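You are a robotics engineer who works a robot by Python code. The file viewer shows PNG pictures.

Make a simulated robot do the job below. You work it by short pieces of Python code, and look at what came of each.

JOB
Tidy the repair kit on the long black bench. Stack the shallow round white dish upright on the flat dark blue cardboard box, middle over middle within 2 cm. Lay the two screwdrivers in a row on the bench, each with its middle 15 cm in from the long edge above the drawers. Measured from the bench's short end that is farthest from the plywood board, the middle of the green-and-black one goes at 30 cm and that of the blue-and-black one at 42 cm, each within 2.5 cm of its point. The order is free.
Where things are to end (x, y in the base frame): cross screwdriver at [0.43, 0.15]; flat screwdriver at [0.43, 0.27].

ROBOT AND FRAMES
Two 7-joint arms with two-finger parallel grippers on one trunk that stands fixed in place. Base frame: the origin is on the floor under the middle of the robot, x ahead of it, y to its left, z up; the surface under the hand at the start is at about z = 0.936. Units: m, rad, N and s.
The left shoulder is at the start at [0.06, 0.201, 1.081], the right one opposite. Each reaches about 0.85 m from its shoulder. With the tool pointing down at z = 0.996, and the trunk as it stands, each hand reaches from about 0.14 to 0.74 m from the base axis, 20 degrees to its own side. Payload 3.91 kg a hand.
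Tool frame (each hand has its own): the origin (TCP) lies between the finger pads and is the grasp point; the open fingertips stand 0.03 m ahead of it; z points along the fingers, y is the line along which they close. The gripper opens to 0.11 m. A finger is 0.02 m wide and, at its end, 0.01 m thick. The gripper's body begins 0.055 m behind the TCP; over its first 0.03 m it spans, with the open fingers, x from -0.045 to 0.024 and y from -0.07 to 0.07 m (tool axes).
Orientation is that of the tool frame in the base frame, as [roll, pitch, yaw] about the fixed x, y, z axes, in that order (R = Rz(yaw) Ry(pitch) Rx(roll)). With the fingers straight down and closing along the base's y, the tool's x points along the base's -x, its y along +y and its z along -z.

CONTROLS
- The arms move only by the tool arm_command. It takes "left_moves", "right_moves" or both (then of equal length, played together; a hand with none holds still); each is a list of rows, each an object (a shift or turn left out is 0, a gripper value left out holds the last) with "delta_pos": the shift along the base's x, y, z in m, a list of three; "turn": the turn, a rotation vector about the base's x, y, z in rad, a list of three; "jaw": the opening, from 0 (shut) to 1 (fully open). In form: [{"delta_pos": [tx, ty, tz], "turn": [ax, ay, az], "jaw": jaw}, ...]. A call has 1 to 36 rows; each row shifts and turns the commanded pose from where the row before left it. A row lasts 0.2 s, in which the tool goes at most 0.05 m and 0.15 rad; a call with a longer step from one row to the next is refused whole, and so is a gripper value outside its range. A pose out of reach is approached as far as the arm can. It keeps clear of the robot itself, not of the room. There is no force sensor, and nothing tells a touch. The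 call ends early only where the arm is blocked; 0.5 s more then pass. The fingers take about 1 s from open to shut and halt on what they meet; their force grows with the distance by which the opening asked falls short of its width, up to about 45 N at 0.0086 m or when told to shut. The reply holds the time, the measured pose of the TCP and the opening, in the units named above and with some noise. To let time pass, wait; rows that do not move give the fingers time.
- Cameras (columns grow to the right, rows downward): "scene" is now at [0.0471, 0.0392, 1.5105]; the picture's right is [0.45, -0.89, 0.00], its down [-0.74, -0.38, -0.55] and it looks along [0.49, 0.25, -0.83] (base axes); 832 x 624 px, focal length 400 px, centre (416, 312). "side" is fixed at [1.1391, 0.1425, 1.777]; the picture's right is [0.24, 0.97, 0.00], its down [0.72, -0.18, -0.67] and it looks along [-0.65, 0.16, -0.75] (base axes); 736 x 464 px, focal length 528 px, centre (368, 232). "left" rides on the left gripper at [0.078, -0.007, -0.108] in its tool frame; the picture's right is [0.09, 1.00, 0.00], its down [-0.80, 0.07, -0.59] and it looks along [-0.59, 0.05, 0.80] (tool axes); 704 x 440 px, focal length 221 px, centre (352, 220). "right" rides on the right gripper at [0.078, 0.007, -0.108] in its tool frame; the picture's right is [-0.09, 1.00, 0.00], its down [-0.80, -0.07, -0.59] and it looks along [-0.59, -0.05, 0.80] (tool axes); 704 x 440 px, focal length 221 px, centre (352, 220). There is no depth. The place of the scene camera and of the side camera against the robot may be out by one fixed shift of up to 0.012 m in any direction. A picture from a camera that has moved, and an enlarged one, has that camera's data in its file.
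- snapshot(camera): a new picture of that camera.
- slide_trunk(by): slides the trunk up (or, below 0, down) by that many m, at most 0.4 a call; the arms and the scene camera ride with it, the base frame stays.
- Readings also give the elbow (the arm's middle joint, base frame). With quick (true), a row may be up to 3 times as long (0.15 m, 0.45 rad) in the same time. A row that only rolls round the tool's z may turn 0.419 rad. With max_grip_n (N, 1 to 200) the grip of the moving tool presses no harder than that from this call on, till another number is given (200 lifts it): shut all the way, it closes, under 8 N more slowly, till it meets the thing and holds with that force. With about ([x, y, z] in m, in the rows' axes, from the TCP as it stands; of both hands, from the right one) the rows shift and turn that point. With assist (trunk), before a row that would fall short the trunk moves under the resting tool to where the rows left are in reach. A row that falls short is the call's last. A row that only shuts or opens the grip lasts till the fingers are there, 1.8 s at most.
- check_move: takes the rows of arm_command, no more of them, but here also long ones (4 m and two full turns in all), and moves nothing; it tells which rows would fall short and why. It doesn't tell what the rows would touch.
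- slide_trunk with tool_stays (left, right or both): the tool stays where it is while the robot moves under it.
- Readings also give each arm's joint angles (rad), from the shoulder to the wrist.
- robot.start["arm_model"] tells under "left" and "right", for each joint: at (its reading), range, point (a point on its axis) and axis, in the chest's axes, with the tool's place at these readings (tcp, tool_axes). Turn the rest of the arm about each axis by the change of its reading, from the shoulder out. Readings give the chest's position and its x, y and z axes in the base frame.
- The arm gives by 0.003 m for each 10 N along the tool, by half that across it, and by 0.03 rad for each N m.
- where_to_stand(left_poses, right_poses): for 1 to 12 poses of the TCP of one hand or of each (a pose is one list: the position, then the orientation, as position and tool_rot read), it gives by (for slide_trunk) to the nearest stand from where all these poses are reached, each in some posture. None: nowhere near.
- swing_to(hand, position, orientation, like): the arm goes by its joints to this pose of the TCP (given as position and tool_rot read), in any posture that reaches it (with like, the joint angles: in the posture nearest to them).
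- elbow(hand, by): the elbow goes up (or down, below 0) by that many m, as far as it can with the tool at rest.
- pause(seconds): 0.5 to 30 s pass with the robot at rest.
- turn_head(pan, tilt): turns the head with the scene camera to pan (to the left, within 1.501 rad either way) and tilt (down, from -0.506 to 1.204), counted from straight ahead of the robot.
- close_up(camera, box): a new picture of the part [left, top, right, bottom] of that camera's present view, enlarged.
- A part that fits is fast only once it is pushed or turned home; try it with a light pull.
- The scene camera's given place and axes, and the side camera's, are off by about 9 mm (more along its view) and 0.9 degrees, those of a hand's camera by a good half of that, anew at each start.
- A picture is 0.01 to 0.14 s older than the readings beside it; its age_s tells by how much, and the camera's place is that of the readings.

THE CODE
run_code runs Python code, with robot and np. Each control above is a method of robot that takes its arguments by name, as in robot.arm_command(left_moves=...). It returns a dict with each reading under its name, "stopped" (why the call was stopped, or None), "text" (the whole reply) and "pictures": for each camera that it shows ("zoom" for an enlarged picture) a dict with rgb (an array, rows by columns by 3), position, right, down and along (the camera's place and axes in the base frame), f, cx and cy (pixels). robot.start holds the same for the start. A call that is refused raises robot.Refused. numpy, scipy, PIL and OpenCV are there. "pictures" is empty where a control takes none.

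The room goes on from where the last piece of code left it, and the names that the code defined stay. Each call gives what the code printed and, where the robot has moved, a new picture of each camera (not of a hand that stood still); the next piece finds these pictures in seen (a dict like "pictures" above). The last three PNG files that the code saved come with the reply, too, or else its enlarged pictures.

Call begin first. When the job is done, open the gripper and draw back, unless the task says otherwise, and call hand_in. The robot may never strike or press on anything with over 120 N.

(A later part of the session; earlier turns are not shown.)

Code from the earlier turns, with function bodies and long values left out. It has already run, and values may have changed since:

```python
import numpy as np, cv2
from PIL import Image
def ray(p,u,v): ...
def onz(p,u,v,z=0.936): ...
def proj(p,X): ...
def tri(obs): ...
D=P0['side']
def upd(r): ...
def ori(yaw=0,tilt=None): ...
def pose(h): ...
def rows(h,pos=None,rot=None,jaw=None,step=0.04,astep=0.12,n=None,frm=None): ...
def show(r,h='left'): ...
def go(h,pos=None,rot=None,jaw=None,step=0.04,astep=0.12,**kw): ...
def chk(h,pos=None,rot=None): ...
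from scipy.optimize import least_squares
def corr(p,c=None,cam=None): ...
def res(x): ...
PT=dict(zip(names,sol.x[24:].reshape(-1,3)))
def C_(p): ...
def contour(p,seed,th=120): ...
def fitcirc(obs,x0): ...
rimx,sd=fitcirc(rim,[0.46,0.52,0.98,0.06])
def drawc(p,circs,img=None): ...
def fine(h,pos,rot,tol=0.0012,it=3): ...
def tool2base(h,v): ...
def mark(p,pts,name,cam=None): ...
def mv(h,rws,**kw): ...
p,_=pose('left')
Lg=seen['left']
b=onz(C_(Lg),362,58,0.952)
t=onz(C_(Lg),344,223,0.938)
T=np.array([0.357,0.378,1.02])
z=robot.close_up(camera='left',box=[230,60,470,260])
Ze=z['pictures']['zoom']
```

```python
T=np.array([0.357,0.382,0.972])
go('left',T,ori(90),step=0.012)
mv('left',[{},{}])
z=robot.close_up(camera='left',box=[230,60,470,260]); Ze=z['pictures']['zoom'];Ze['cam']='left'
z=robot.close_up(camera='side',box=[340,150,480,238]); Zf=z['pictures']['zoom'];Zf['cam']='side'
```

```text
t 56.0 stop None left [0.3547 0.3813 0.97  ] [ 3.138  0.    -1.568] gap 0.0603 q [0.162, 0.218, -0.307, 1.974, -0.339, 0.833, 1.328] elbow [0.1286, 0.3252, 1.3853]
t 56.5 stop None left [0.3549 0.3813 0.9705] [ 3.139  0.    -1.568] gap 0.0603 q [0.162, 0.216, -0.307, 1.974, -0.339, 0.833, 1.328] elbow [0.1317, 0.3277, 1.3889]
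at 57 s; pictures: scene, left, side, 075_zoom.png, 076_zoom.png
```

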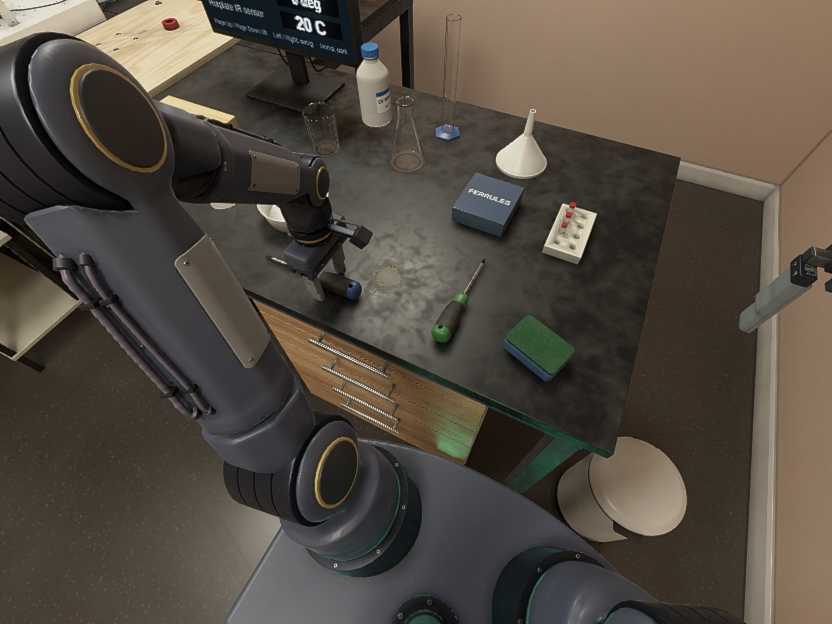

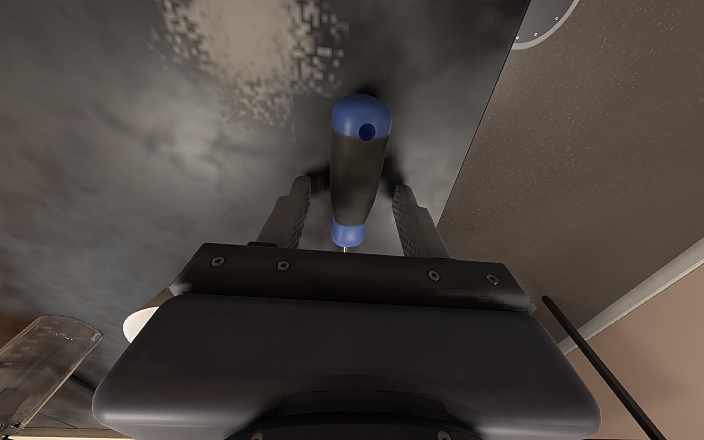

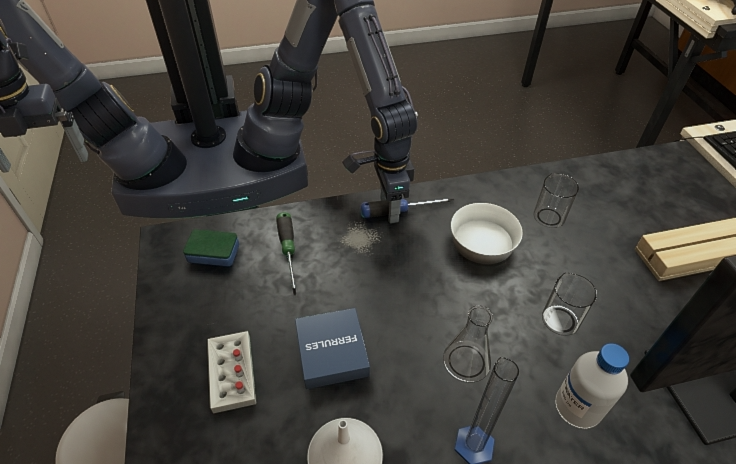

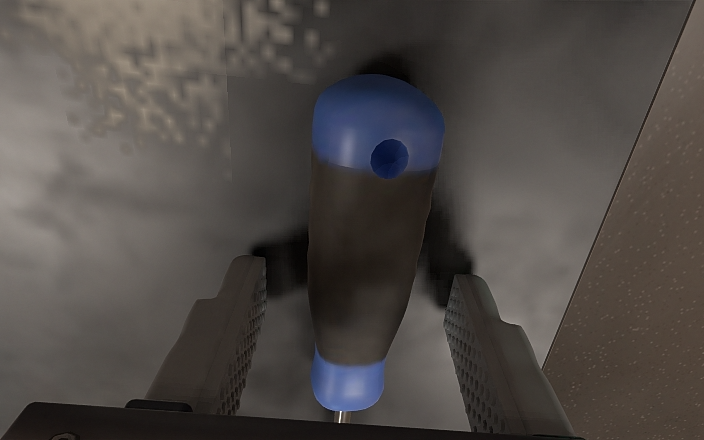

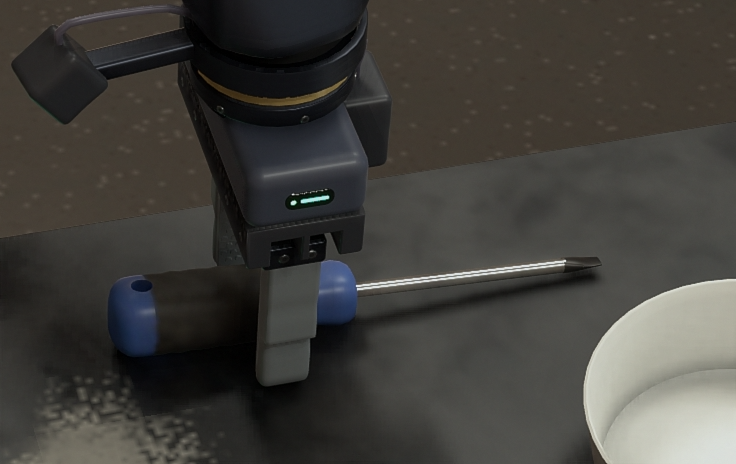

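```python
mv('left',[{'delta_pos':[0.0015,0,0]},{}])
mv('left',[{'jaw':0},{},{}],max_grip_n=30)
gp,gr=pose('left')
z=robot.close_up(camera='left',box=[230,60,470,260])
mv('left',[{'delta_pos':[0,0,0.01]}]*3+[{}])
z=robot.close_up(camera='left',box=[230,60,470,260])
z=robot.close_up(camera='side',box=[340,150,480,238])
```

```text
t 57.0 stop None left [0.3591 0.3831 0.9718] [ 3.139  0.    -1.568] gap 0.0603 q [0.162, 0.222, -0.307, 1.965, -0.337, 0.834, 1.326] elbow [0.1341, 0.326, 1.3858]
t 59.0 stop None left [0.3593 0.3827 0.9717] [ 3.138  0.002 -1.572] gap 0.0316 q [0.159, 0.222, -0.307, 1.965, -0.339, 0.836, 1.326] elbow [0.1344, 0.3222, 1.3853]
t 60.2 stop None left [0.3568 0.3827 1.0011] [ 3.138  0.002 -1.572] gap 0.0316 q [0.134, 0.155, -0.298, 1.937, -0.344, 0.935, 1.33] elbow [0.1099, 0.3197, 1.3909]
at 60 s; pictures: scene, left, side, 080_zoom.png, 082_zoom.png, 083_zoom.png
```

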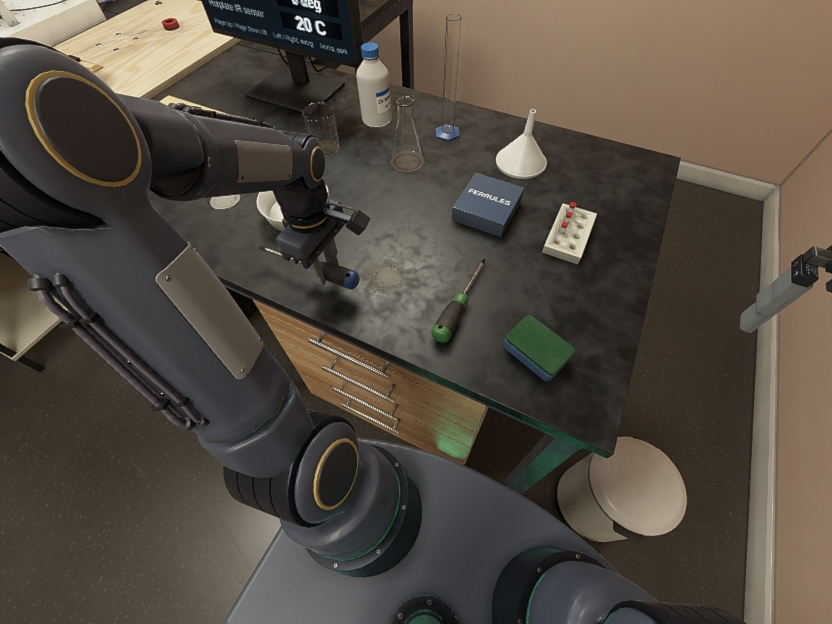

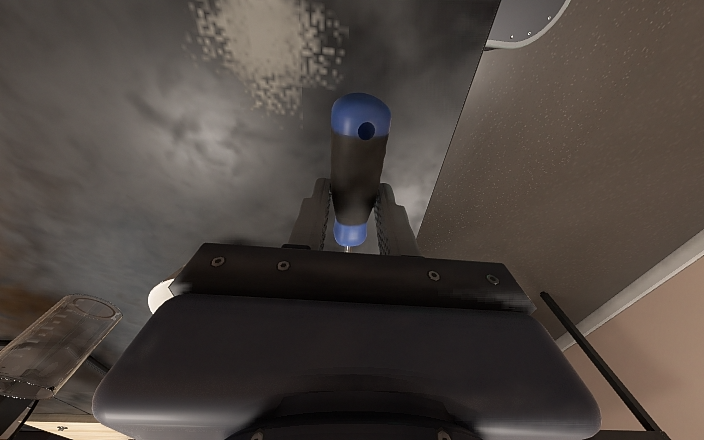

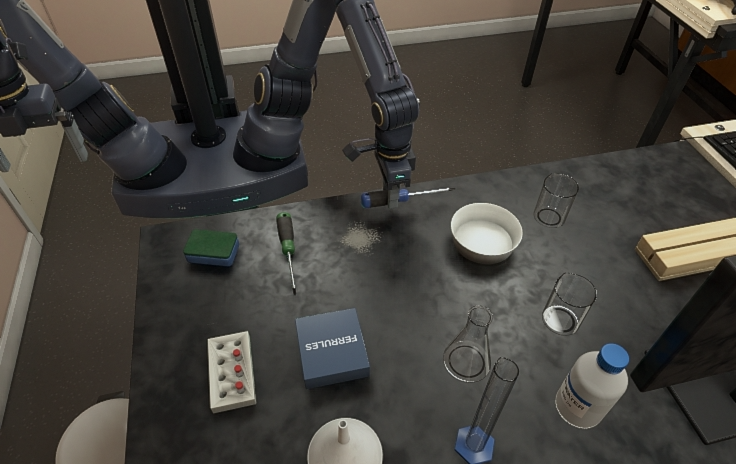

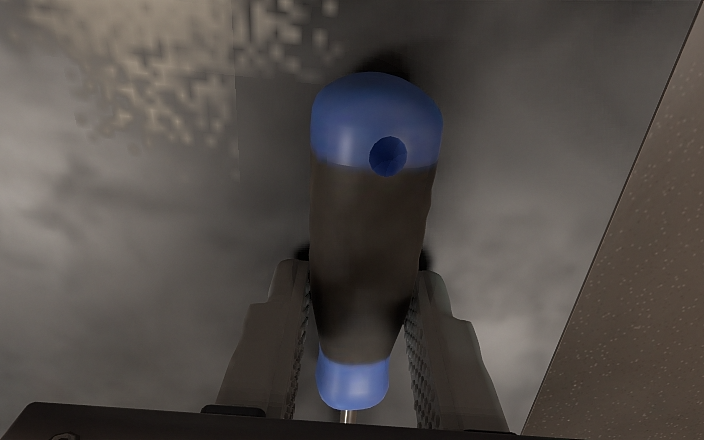

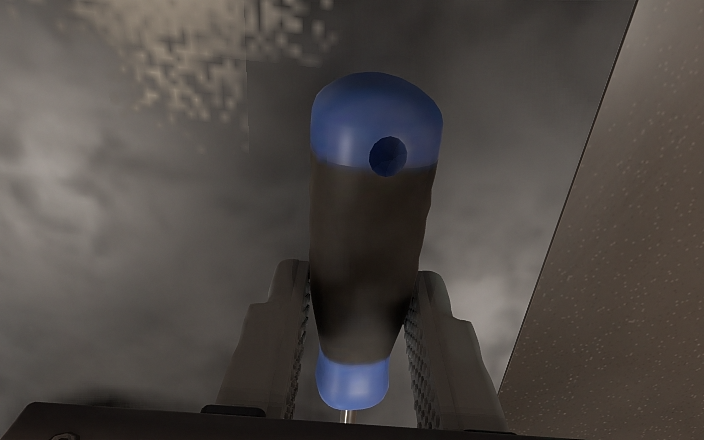

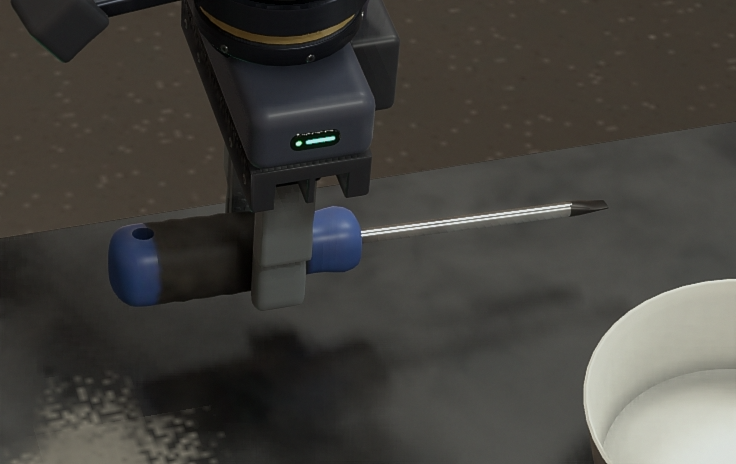

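```python
go('left',[0.357,0.383,1.06],None,step=0.02)
go('left',[0.391,0.270,1.05],ori(-2),step=0.03,astep=0.1)
go('left',[0.391,0.270,0.99],ori(-2),step=0.015)
mv('left',[{},{}])
z=robot.close_up(camera='left',box=[230,60,470,260])
z=robot.close_up(camera='side',box=[240,180,440,307]);Zg=z['pictures']['zoom'];Zg['cam']='side'
```

```text
t 61.4 stop None left [0.3582 0.3826 1.0603] [ 3.136  0.001 -1.575] gap 0.0316 q [0.086, 0.065, -0.269, 1.84, -0.346, 1.14, 1.346] elbow [0.0796, 0.3182, 1.3976]
t 65.1 stop None left [0.3898 0.2692 1.0495] [-3.132 -0.005  3.104] gap 0.0316 q [-0.019, 0.157, -0.042, 1.897, -0.374, 1.11, 0.112] elbow [0.1129, 0.3168, 1.3943]
t 66.3 stop None left [0.3922 0.2724 0.9897] [3.139 0.003 3.106] gap 0.0316 q [0.012, 0.26, -0.075, 1.988, -0.429, 0.906, 0.15] elbow [0.1486, 0.3135, 1.3852]
t 66.8 stop None left [0.3919 0.2723 0.9902] [3.139 0.003 3.106] gap 0.0316 q [0.01, 0.258, -0.075, 1.988, -0.428, 0.906, 0.15] elbow [0.1486, 0.3135, 1.3852]
at 67 s; pictures: scene, left, side, 089_zoom.png, 090_zoom.png
```

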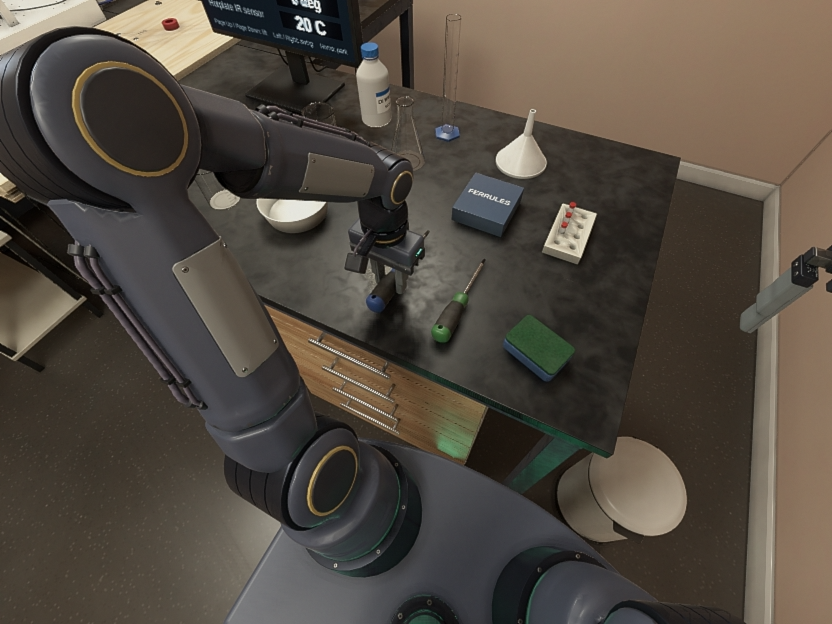

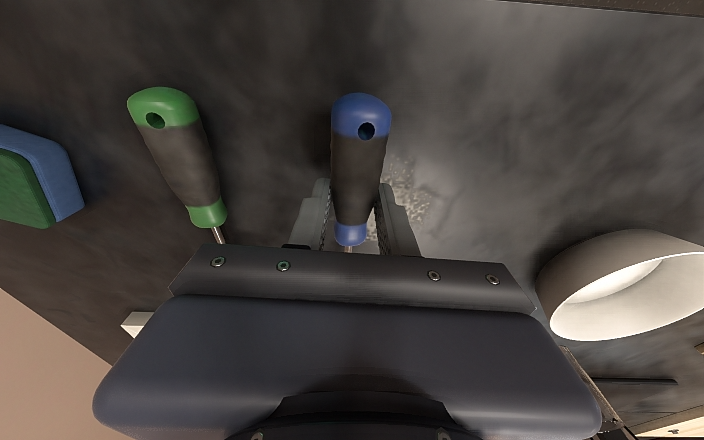

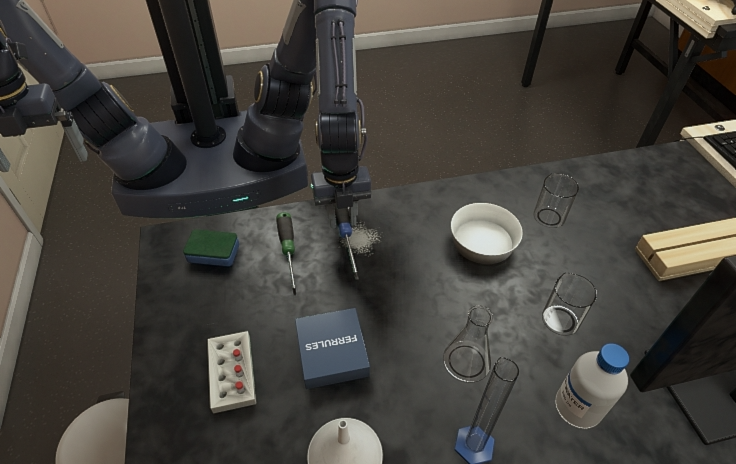

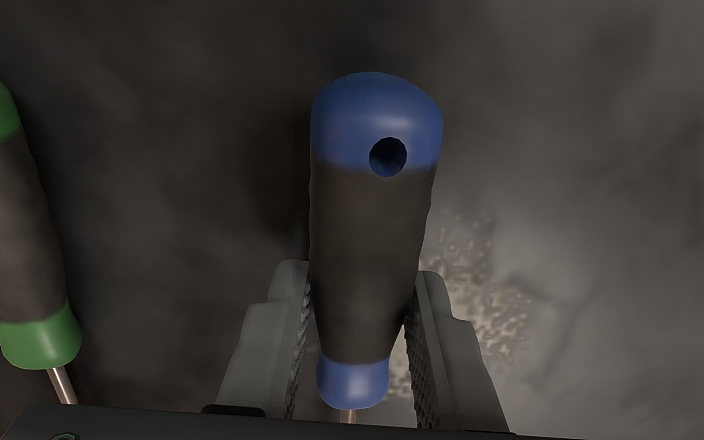

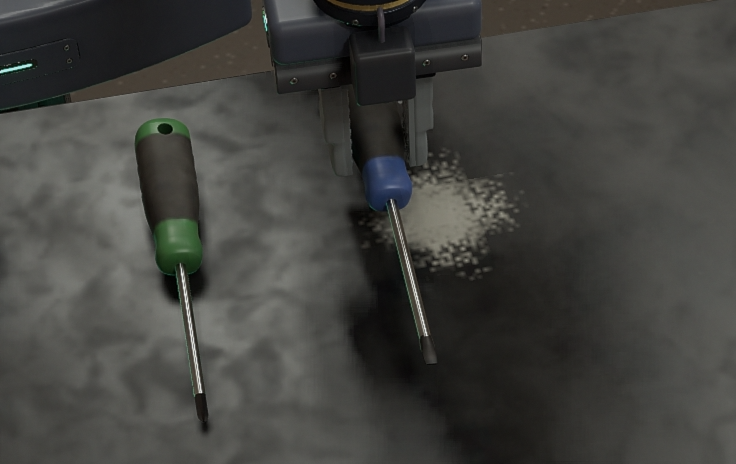

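```python
go('left',[0.391,0.270,0.977],ori(-2),step=0.006)
p,_=pose('left')
mv('left',[{'delta_pos':[0,0,(0.9712-p[2])/3]}]*3+[{}])
mv('left',[{'jaw':0.038/0.11},{},{'jaw':0.058/0.11},{},{}])
mv('left',[{'delta_pos':[0,0,0.012]}]*3+[{'delta_pos':[0,0,0.03]}]*3)
mv('left',[{}])
z=robot.close_up(camera='left',box=[190,30,510,230]);Zh=z['pictures']['zoom'];Zh['cam']='left'
z=robot.close_up(camera='side',box=[240,180,440,307]);Zg=z['pictures']['zoom'];Zg['cam']='side'
```

```text
t 67.7 stop None left [0.3899 0.27   0.9761] [3.139 0.001 3.106] gap 0.0316 q [0.016, 0.284, -0.08, 2.005, -0.44, 0.864, 0.162] elbow [0.1556, 0.313, 1.387]
t 68.6 stop None left [0.3906 0.2669 0.9725] [3.139 0.003 3.106] gap 0.0316 q [0.016, 0.295, -0.082, 2.011, -0.443, 0.846, 0.168] elbow [0.1563, 0.3177, 1.3813]
t 70.6 stop None left [0.3904 0.2668 0.9726] [3.139 0.001 3.106] gap 0.0578 q [0.016, 0.295, -0.082, 2.011, -0.443, 0.85, 0.168] elbow [0.1563, 0.3177, 1.3813]
t 72.4 stop None left [0.3914 0.2705 1.0984] [3.139 0.001 3.106] gap 0.0578 q [-0.061, 0.101, -0.021, 1.803, -0.368, 1.269, 0.12] elbow [0.0967, 0.3176, 1.3959]
t 72.7 stop None left [0.3914 0.2705 1.0981] [3.139 0.001 3.106] gap 0.0578 q [-0.061, 0.101, -0.021, 1.803, -0.368, 1.269, 0.12] elbow [0.0967, 0.3176, 1.3959]
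at 73 s; pictures: scene, left, side, 097_zoom.png, 098_zoom.png
```

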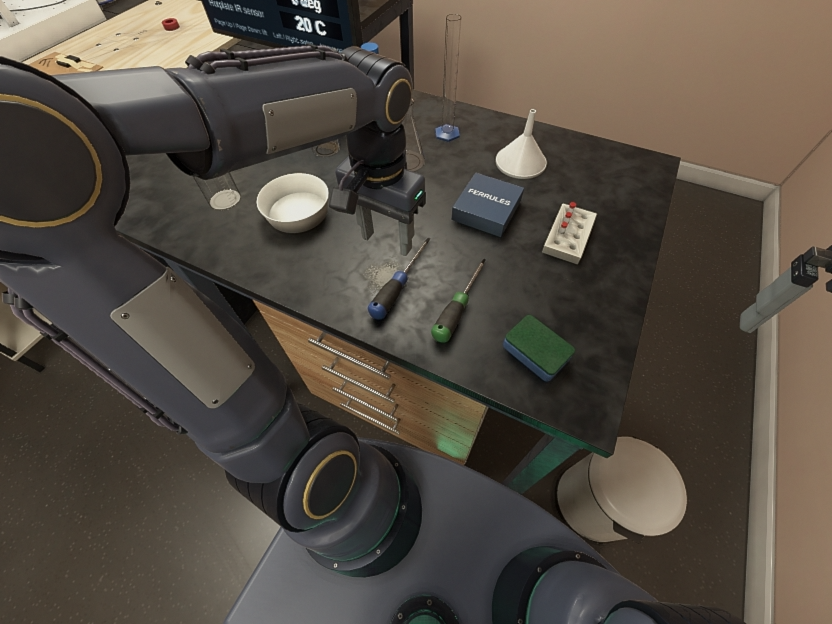

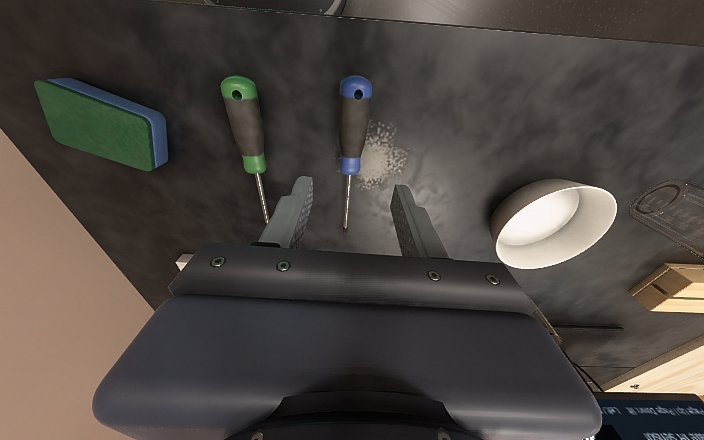

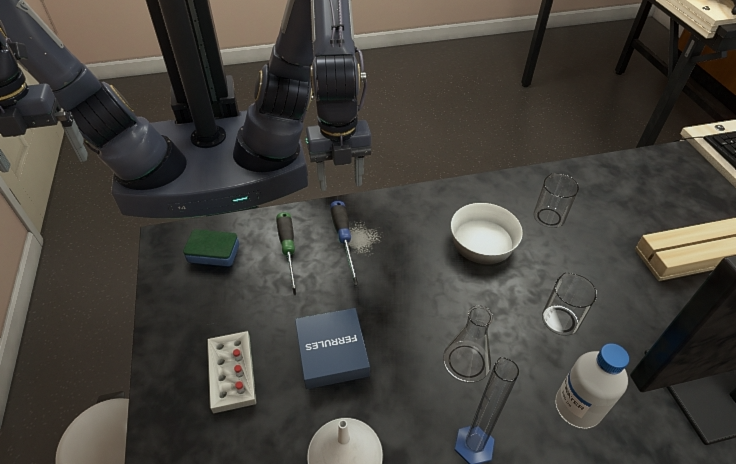

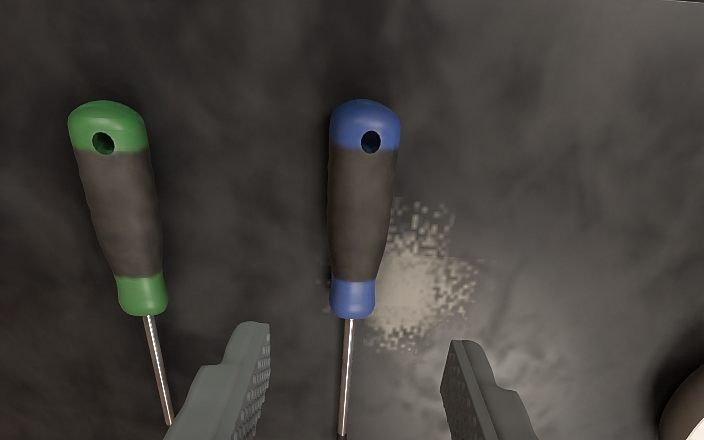

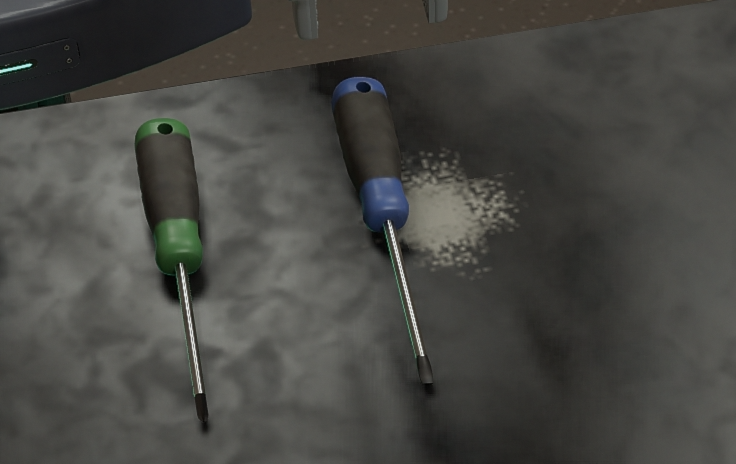

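```python
Lg=seen['left'];Lg['cam']='left'
b=onz(C_(Lg),356,75,0.952);t=onz(C_(Lg),345,233,0.938);print('blue',b,t,(b+t)/2)
for n,(u,v) in dict(flask=(467,360),beakerA=(549,216),beakerB=(560,319),cyl=(475,445),funnel=(345,458)).items(): print(n,onz(C_(D),u,v))
RD=ori(90,[0,-15,0]); zd=RD.apply([0,0,1]);print(zd)
G=np.array([0.4154,0.5504,0.980])
PL=np.array([0.668-0.0716,0.194,1.0125])
fr=pose('left'); rw=[]
for P_ in [G-0.10*zd,G,G+[0,0,0.08],[G[0],0.194,1.06],[PL[0],0.194,1.06],PL]:
    rw+=rows('left',P_,RD,n=1,frm=fr); fr=(np.array(P_),RD)
print(robot.check_move(left_moves=rw)['text'])
go('left',G-0.11*zd,RD,jaw=0.04/0.11,step=0.03,astep=0.1)
go('left',G-0.055*zd,RD,step=0.015)
mv('left',[{}])
z=robot.close_up(camera='left',box=[150,80,470,280]);Zi=z['pictures']['zoom'];Zi['cam']='left'
Image.fromarray(drawc(Zi,[(rimx,(255,0,0))])).save('a.png')
```

```text
blue [0.3237 0.2697 0.952 ] [0.5383 0.2674 0.938 ] [0.431  0.2685 0.945 ]
flask [0.7382 0.4204 0.936 ]
beakerA [0.451  0.7182 0.936 ]
beakerB [0.6984 0.6183 0.936 ]
cyl [0.8793 0.3808 0.936 ]
funnel [0.8521 0.1791 0.936 ]
[ 0.2588  0.     -0.9659]
every row is in reach
t 76.7 stop None left [0.3863 0.5504 1.0851] [-2.876 -0.003 -1.565] gap 0.0397 q [0.401, 0.201, -0.436, 1.456, 0.058, 1.068, 0.7] elbow [0.1203, 0.3394, 1.3861]
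t 77.9 stop None left [0.4008 0.5518 1.033 ] [-2.879  0.004 -1.577] gap 0.0397 q [0.433, 0.293, -0.429, 1.501, 0.101, 0.937, 0.658] elbow [0.1486, 0.3509, 1.3714]
t 78.1 stop None left [0.4008 0.5518 1.0331] [-2.879  0.004 -1.575] gap 0.0397 q [0.433, 0.293, -0.429, 1.501, 0.101, 0.937, 0.658] elbow [0.1486, 0.3509, 1.3714]
at 78 s; pictures: scene, left, side, a.png
```

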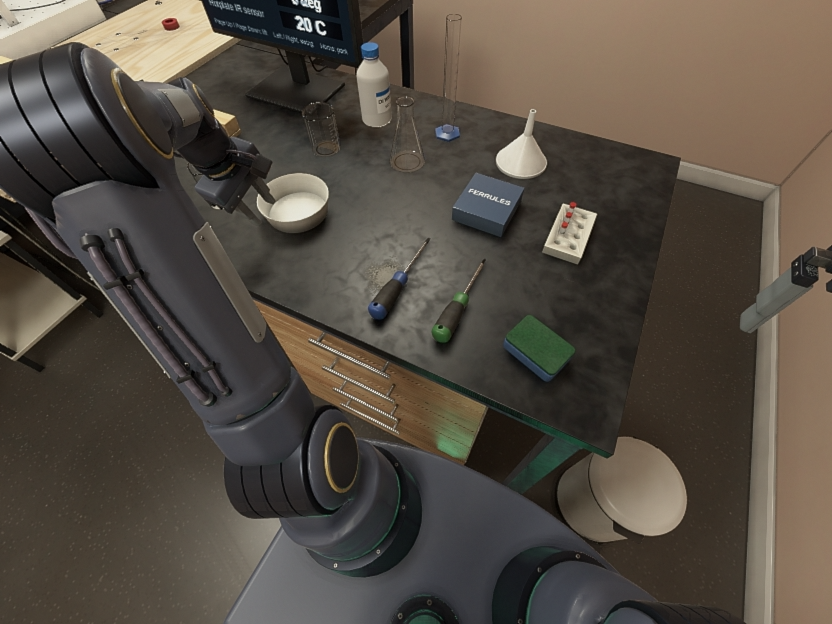

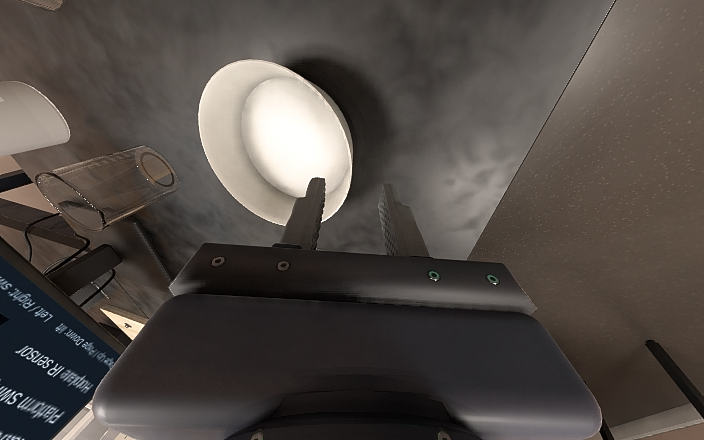

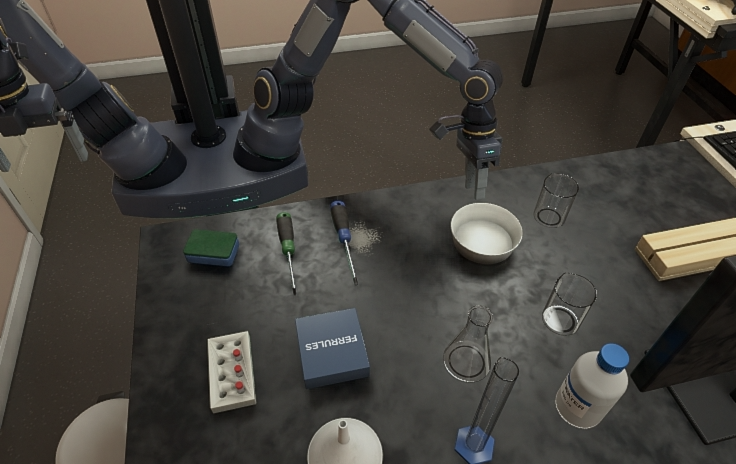

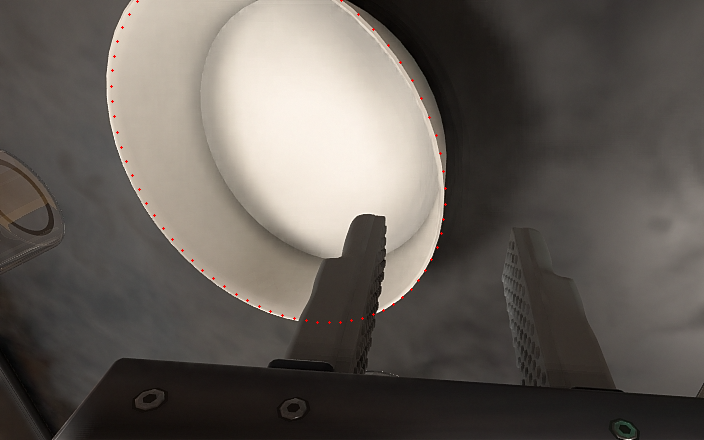

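```python
go('left',G,RD,step=0.011)
mv('left',[{},{}])
z=robot.close_up(camera='left',box=[270,130,430,250]);Zi=z['pictures']['zoom'];Zi['cam']='left'
z=robot.close_up(camera='scene',box=[200,140,360,260])
```

```text
t 79.7 stop None left [0.4152 0.5487 0.9815] [-2.882  0.004 -1.566] gap 0.0397 q [0.468, 0.4, -0.41, 1.527, 0.155, 0.812, 0.632] elbow [0.1775, 0.3649, 1.3507]
t 80.1 stop None left [0.4153 0.5487 0.9814] [-2.88   0.004 -1.566] gap 0.0397 q [0.468, 0.401, -0.41, 1.527, 0.157, 0.812, 0.632] elbow [0.1797, 0.3659, 1.3529]
at 80 s; pictures: scene, left, side, 108_zoom.png, 109_zoom.png
```

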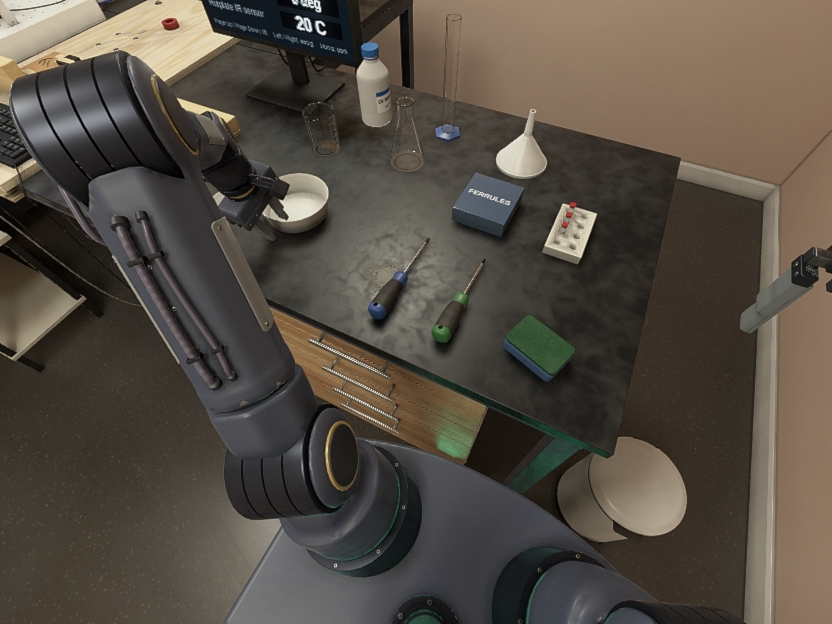

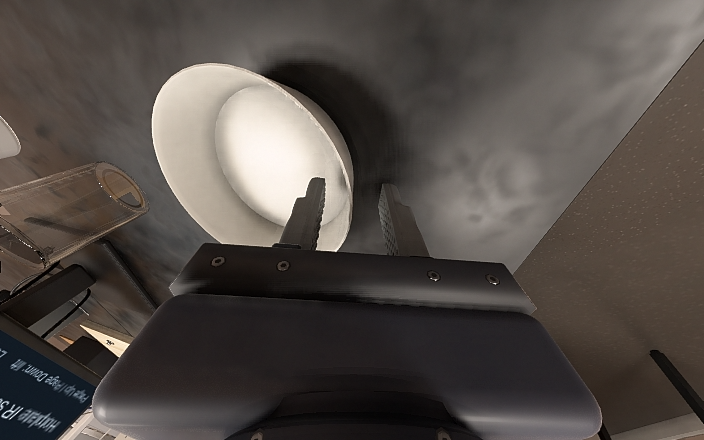

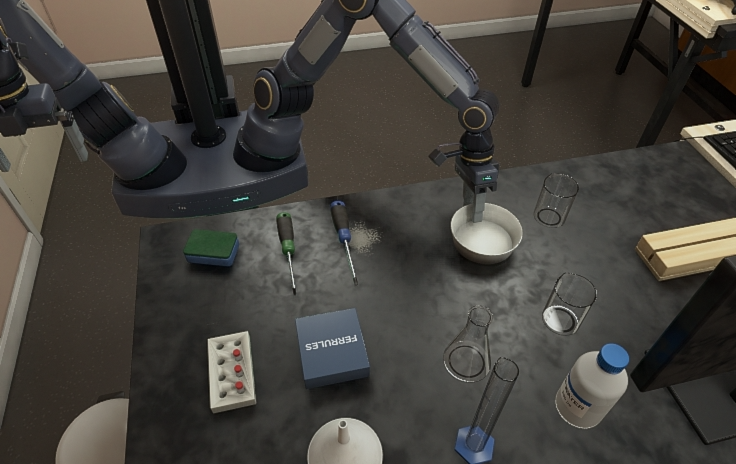

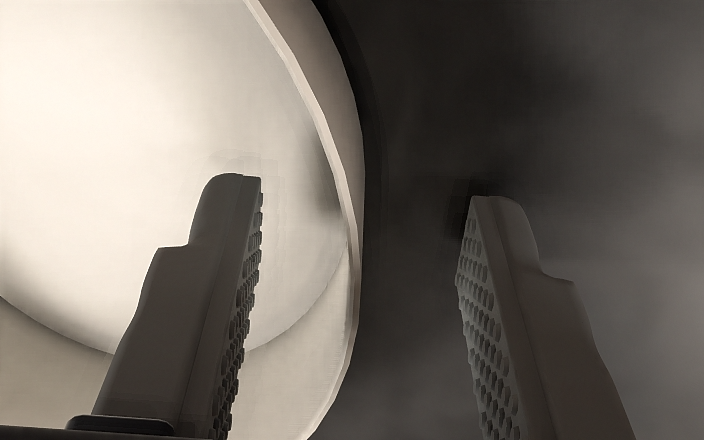

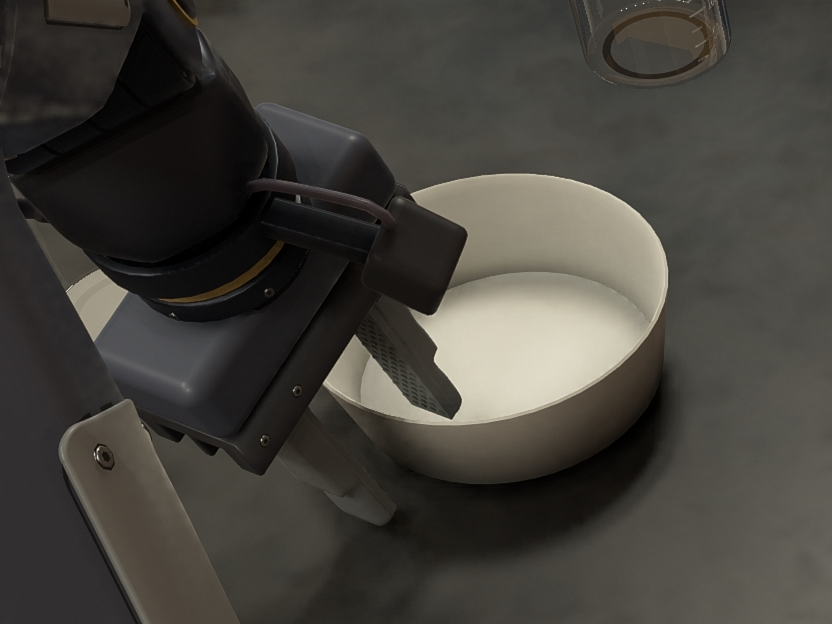

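```python
mv('left',[{'jaw':0.014/0.11},{}],max_grip_n=25)
mv('left',[{'jaw':0.007/0.11},{}])
mv('left',[{'jaw':0},{},{}])
gp,gr=pose('left')
sA=robot.snapshot(camera='left')['pictures']['left'];sA['cam']='left'
mv('left',[{'delta_pos':[0,0,0.005]}]*4+[{},{}])
z=robot.close_up(camera='scene',box=[200,130,360,250]);Zj=z['pictures']['zoom'];Zj['cam']='scene'
z=robot.close_up(camera='side',box=[410,170,560,280]);Zk=z['pictures']['zoom'];Zk['cam']='side'
Image.fromarray(sA['rgb']).save('a.png');Image.fromarray(Zj['rgb']).save('b.png');Image.fromarray(Zk['rgb']).save('c.png')
```

```text
t 81.9 stop None left [0.4151 0.549  0.9812] [-2.884 -0.005 -1.566] gap 0.0134 q [0.471, 0.405, -0.408, 1.518, 0.161, 0.822, 0.63] elbow [0.1813, 0.3653, 1.3557]
t 83.2 stop None left [0.4151 0.549  0.9808] [-2.884 -0.004 -1.568] gap 0.0063 q [0.471, 0.403, -0.408, 1.518, 0.161, 0.826, 0.63] elbow [0.1796, 0.3637, 1.3544]
t 84.4 stop None left [0.415  0.5492 0.9807] [-2.883 -0.002 -1.567] gap 0.0039 q [0.473, 0.401, -0.408, 1.524, 0.162, 0.817, 0.627] elbow [0.1796, 0.3637, 1.3544]
t 85.7 stop None left [0.4152 0.5504 1.001 ] [-2.883 -0.002 -1.567] gap 0.0039 q [0.449, 0.368, -0.419, 1.506, 0.138, 0.866, 0.653] elbow [0.1679, 0.36, 1.3596]
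at 86 s; pictures: scene, left, side, a.png, b.png, c.png
```

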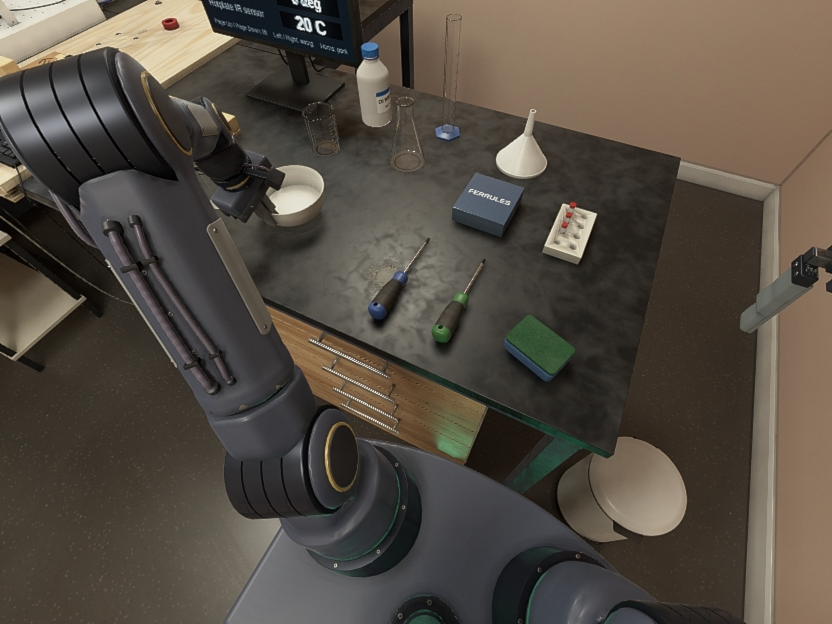

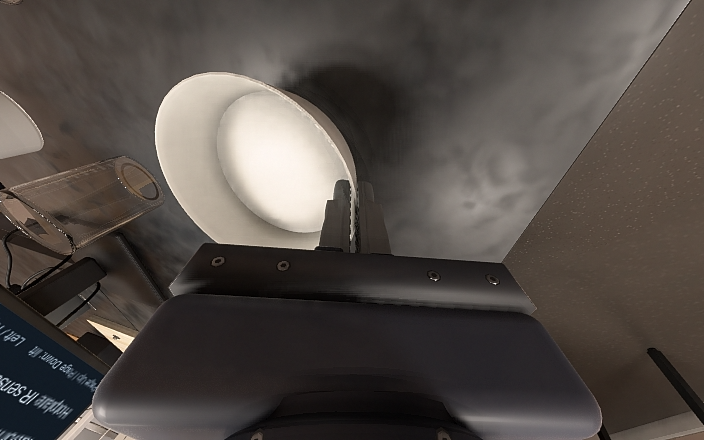

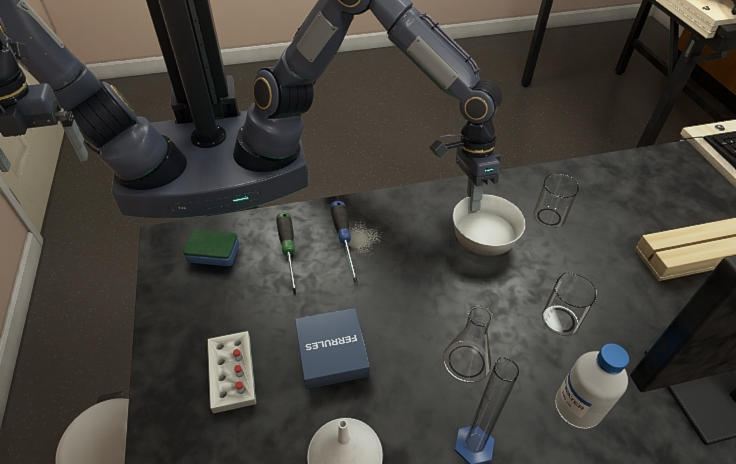

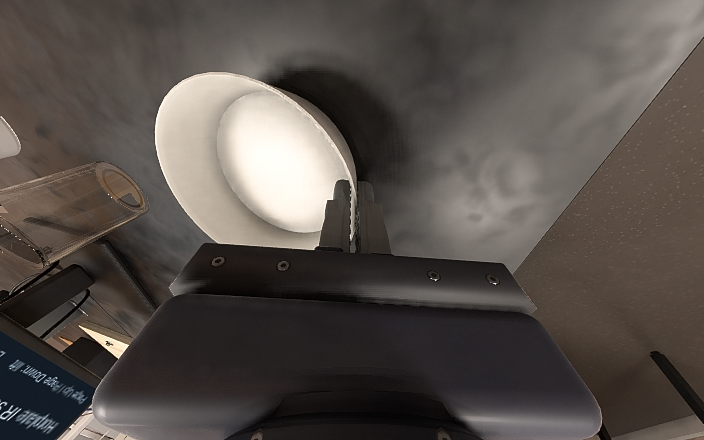

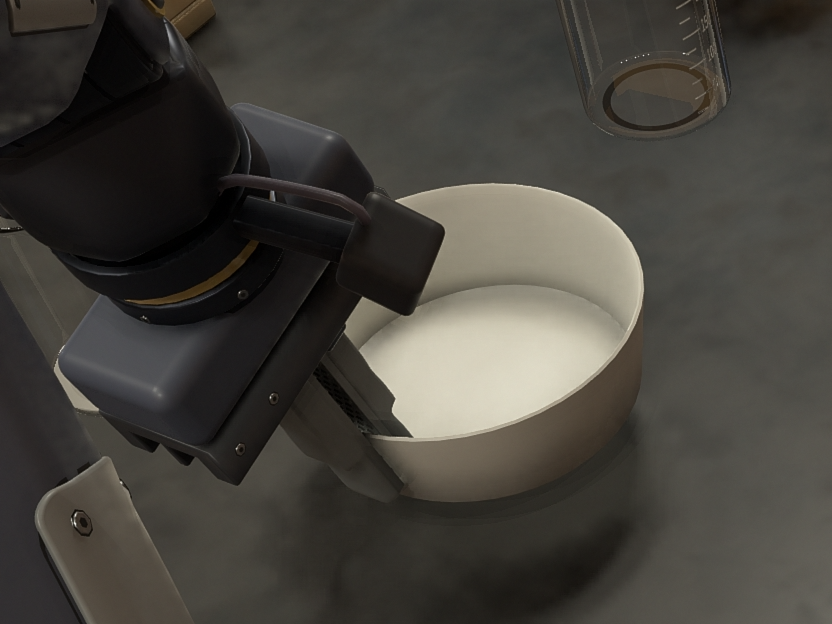

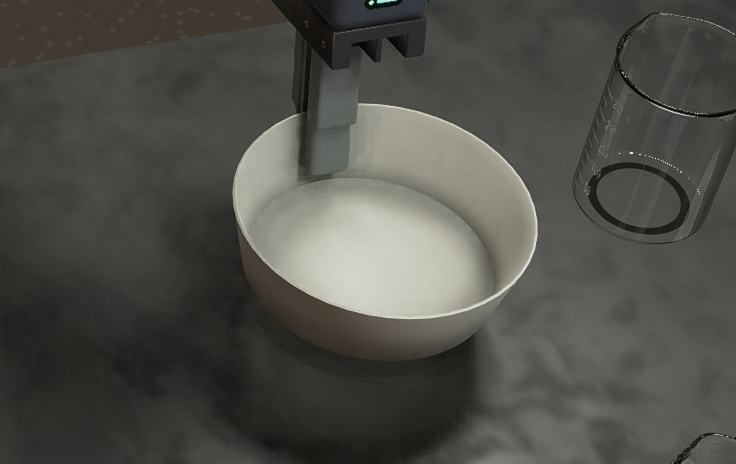

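```python
Lk=seen['left'];Lk['cam']='left'
def fitrim(obs,x0,r=0.072):
    def f(x):
        n=np.array([x[3],x[4],1]);n/=np.linalg.norm(n);out=[]
        for p,pts in obs:
            q=C_(p)
            for u,v in pts:
                o,d=ray(q,u,v);X=o+d*((x[:3]-o)@n)/(d@n);out.append(np.linalg.norm(X-x[:3])-r)
        return np.array(out)
    s=least_squares(f,x0,loss='soft_l1',f_scale=0.001);return s.x,np.std(s.fun)
obs=[(Lk,[(155,135),(165,98),(210,72),(250,78),(300,105),(340,150),(175,200),(205,238)]),
(Zj,[(490,183),(400,198),(580,203),(643,285),(600,370),(520,421),(420,441)]),
(Zk,[(233,195),(260,137),(375,103),(470,133),(537,230),(500,295),(415,319),(300,290),(250,243)])]
x,sd=fitrim(obs,np.array([0.487,0.55,0.998,0,0]));print(x,sd)
p,r_=pose('left');off=x[:3]-p;print('off',off)
cT=r_.inv().apply(off); nT=r_.inv().apply(np.array([x[3],x[4],1])/np.linalg.norm([x[3],x[4],1]))
```

```text
[ 0.4829  0.5533  0.9995 -0.026   0.0027] 0.0016409056559507117
off [ 0.0677  0.0029 -0.0015]
at 86 s; pictures: none, as the robot has not moved
```

```python
go('left',[0.415,0.55,1.07],RD,step=0.015)
go('left',[0.43,0.192,1.07],RD,step=0.025)
go('left',[0.598,0.192,1.06],RD,step=0.02)
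go('left',[0.598,0.192,1.035],RD,step=0.008)
mv('left',[{},{}])
z=robot.close_up(camera='left',box=[130,50,450,250]);Zl=z['pictures']['zoom'];Zl['cam']='left'
z=robot.close_up(camera='scene',box=[410,125,570,245]);Zj=z['pictures']['zoom'];Zj['cam']='scene'
z=robot.close_up(camera='side',box=[240,270,440,396]);Zk=z['pictures']['zoom'];Zk['cam']='side'
```

```text
t 87.1 stop None left [0.4142 0.5494 1.0699] [-2.885 -0.004 -1.565] gap 0.0039 q [0.386, 0.284, -0.435, 1.403, 0.073, 1.051, 0.728] elbow [0.1499, 0.3451, 1.3712]
t 90.7 stop None left [0.4316 0.1905 1.0689] [-2.876  0.001 -1.575] gap 0.0039 q [-0.339, 0.175, -0.119, 1.941, -0.483, 0.89, 2.025] elbow [0.1161, 0.2976, 1.4005]
t 92.9 stop None left [0.5977 0.1929 1.0593] [-2.874  0.003 -1.578] gap 0.0039 q [-0.216, 0.616, -0.115, 1.323, -0.368, 1.0, 1.815] elbow [0.2529, 0.2576, 1.3566]
t 94.3 stop None left [0.5978 0.1922 1.0354] [-2.884  0.001 -1.569] gap 0.0039 q [-0.204, 0.649, -0.122, 1.346, -0.365, 0.953, 1.826] elbow [0.2602, 0.2539, 1.3465]
t 94.8 stop None left [0.5979 0.1922 1.0354] [-2.884  0.001 -1.567] gap 0.0039 q [-0.204, 0.649, -0.122, 1.344, -0.365, 0.953, 1.826] elbow [0.2602, 0.2539, 1.3465]
at 95 s; pictures: scene, left, side, 124_zoom.png, 125_zoom.png, 126_zoom.png
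```

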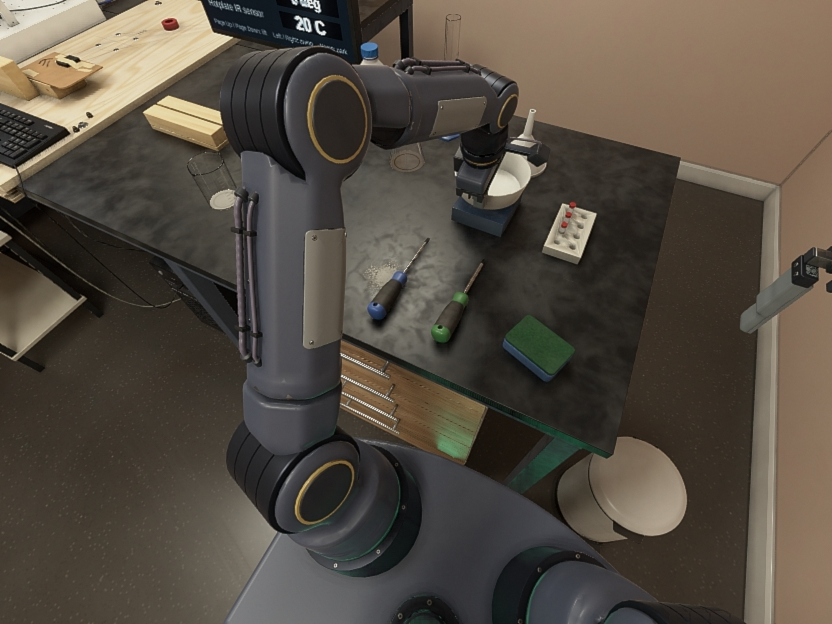

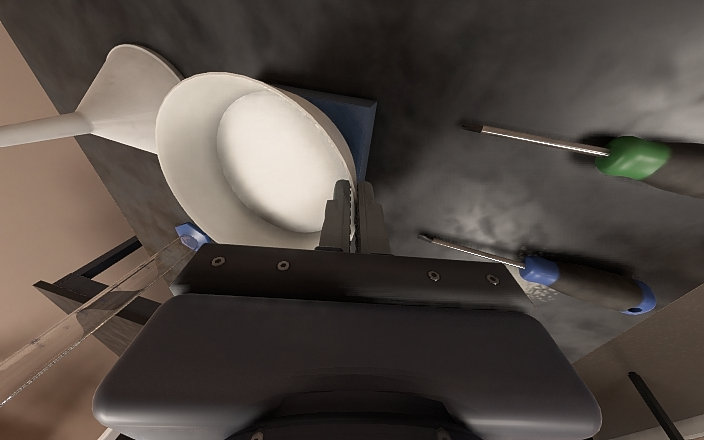

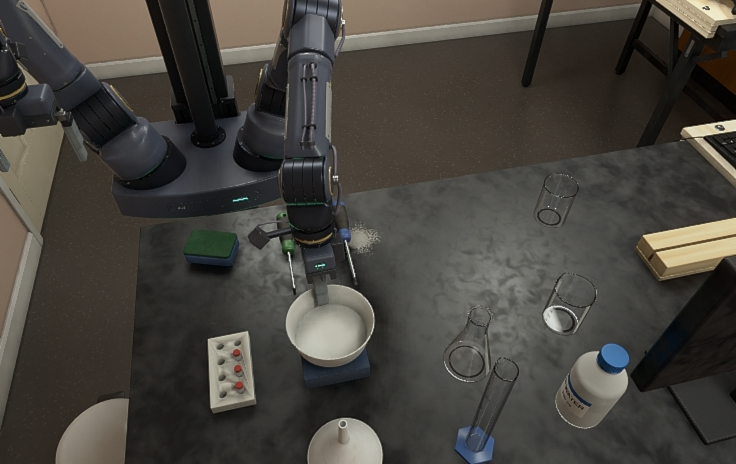

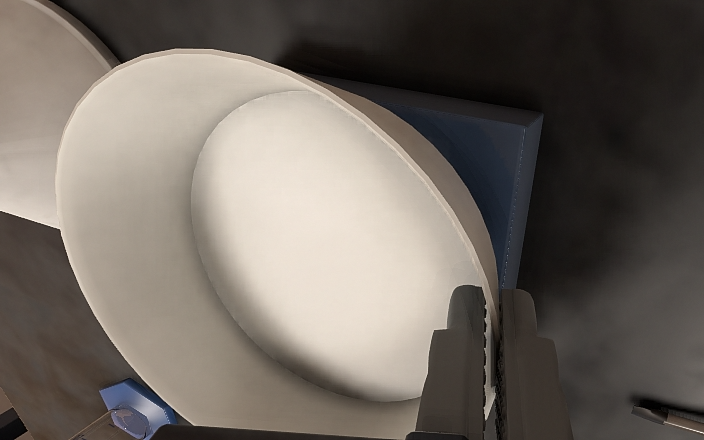

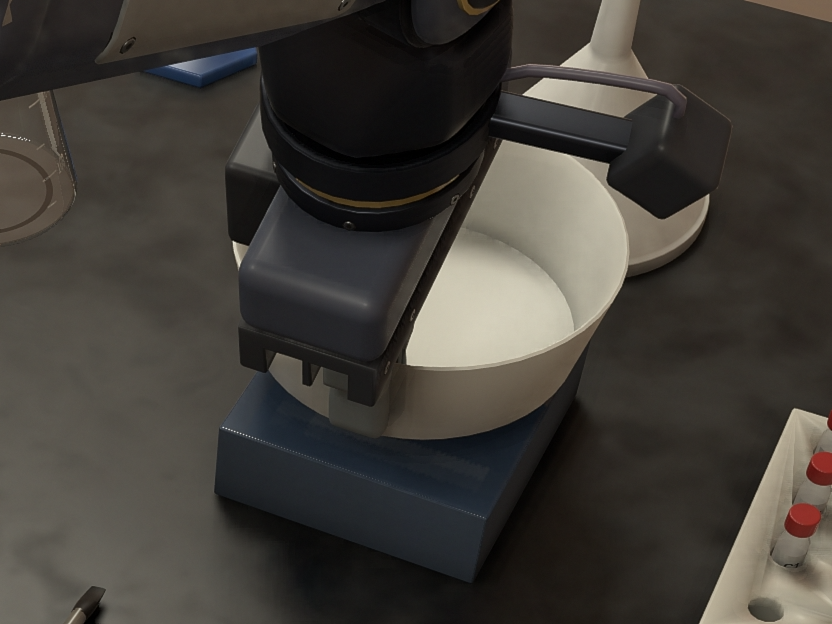

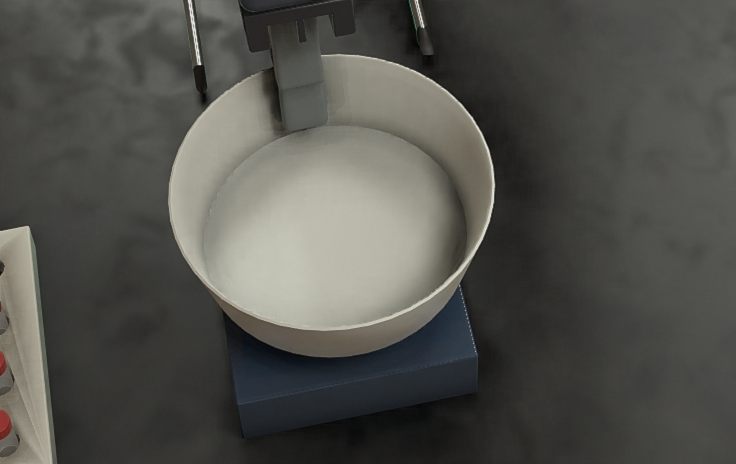

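```python
obs=[(Zl,[(56,195),(75,108),(120,66),(190,48),(260,60),(330,92),(70,265),(120,357),(170,415)]),
(Zj,[(629,255),(605,185),(550,150),(605,313),(540,355),(450,372)]),
(Zk,[(168,200),(195,120),(250,76),(345,55),(430,80),(480,132),(495,190),(465,265),(400,313),(320,330),(240,310),(190,264)])]
x,sd=fitrim(obs,np.array([0.668,0.194,1.03,0,0]));print(x,sd)
print('box corners', onz(C_(Zj),220,428,0.9685),PT['bNL'],onz(C_(Zj),487,518,0.9685),PT['bNR'],onz(C_(Zk),477,356,0.9685),PT['bFL'],onz(C_(Zk),238,405,0.9685),PT['bFR'],onz(C_(Zl),527,126,0.9685))
print(pose('left')[0])
```

```text
[ 0.6662  0.1953  1.035  -0.0254 -0.0099] 0.0008855077739955417
box corners [0.6087 0.2487 0.9685] [0.6095 0.2491 0.9682] [0.6075 0.1399 0.9685] [0.6078 0.1403 0.9688] [0.7282 0.2474 0.9685] [0.728  0.2473 0.9687] [0.7271 0.1388 0.9685] [0.7268 0.1388 0.9682] [0.608  0.1395 0.9685]
[0.5979 0.1922 1.0354]
at 95 s; pictures: none, as the robot has not moved
```

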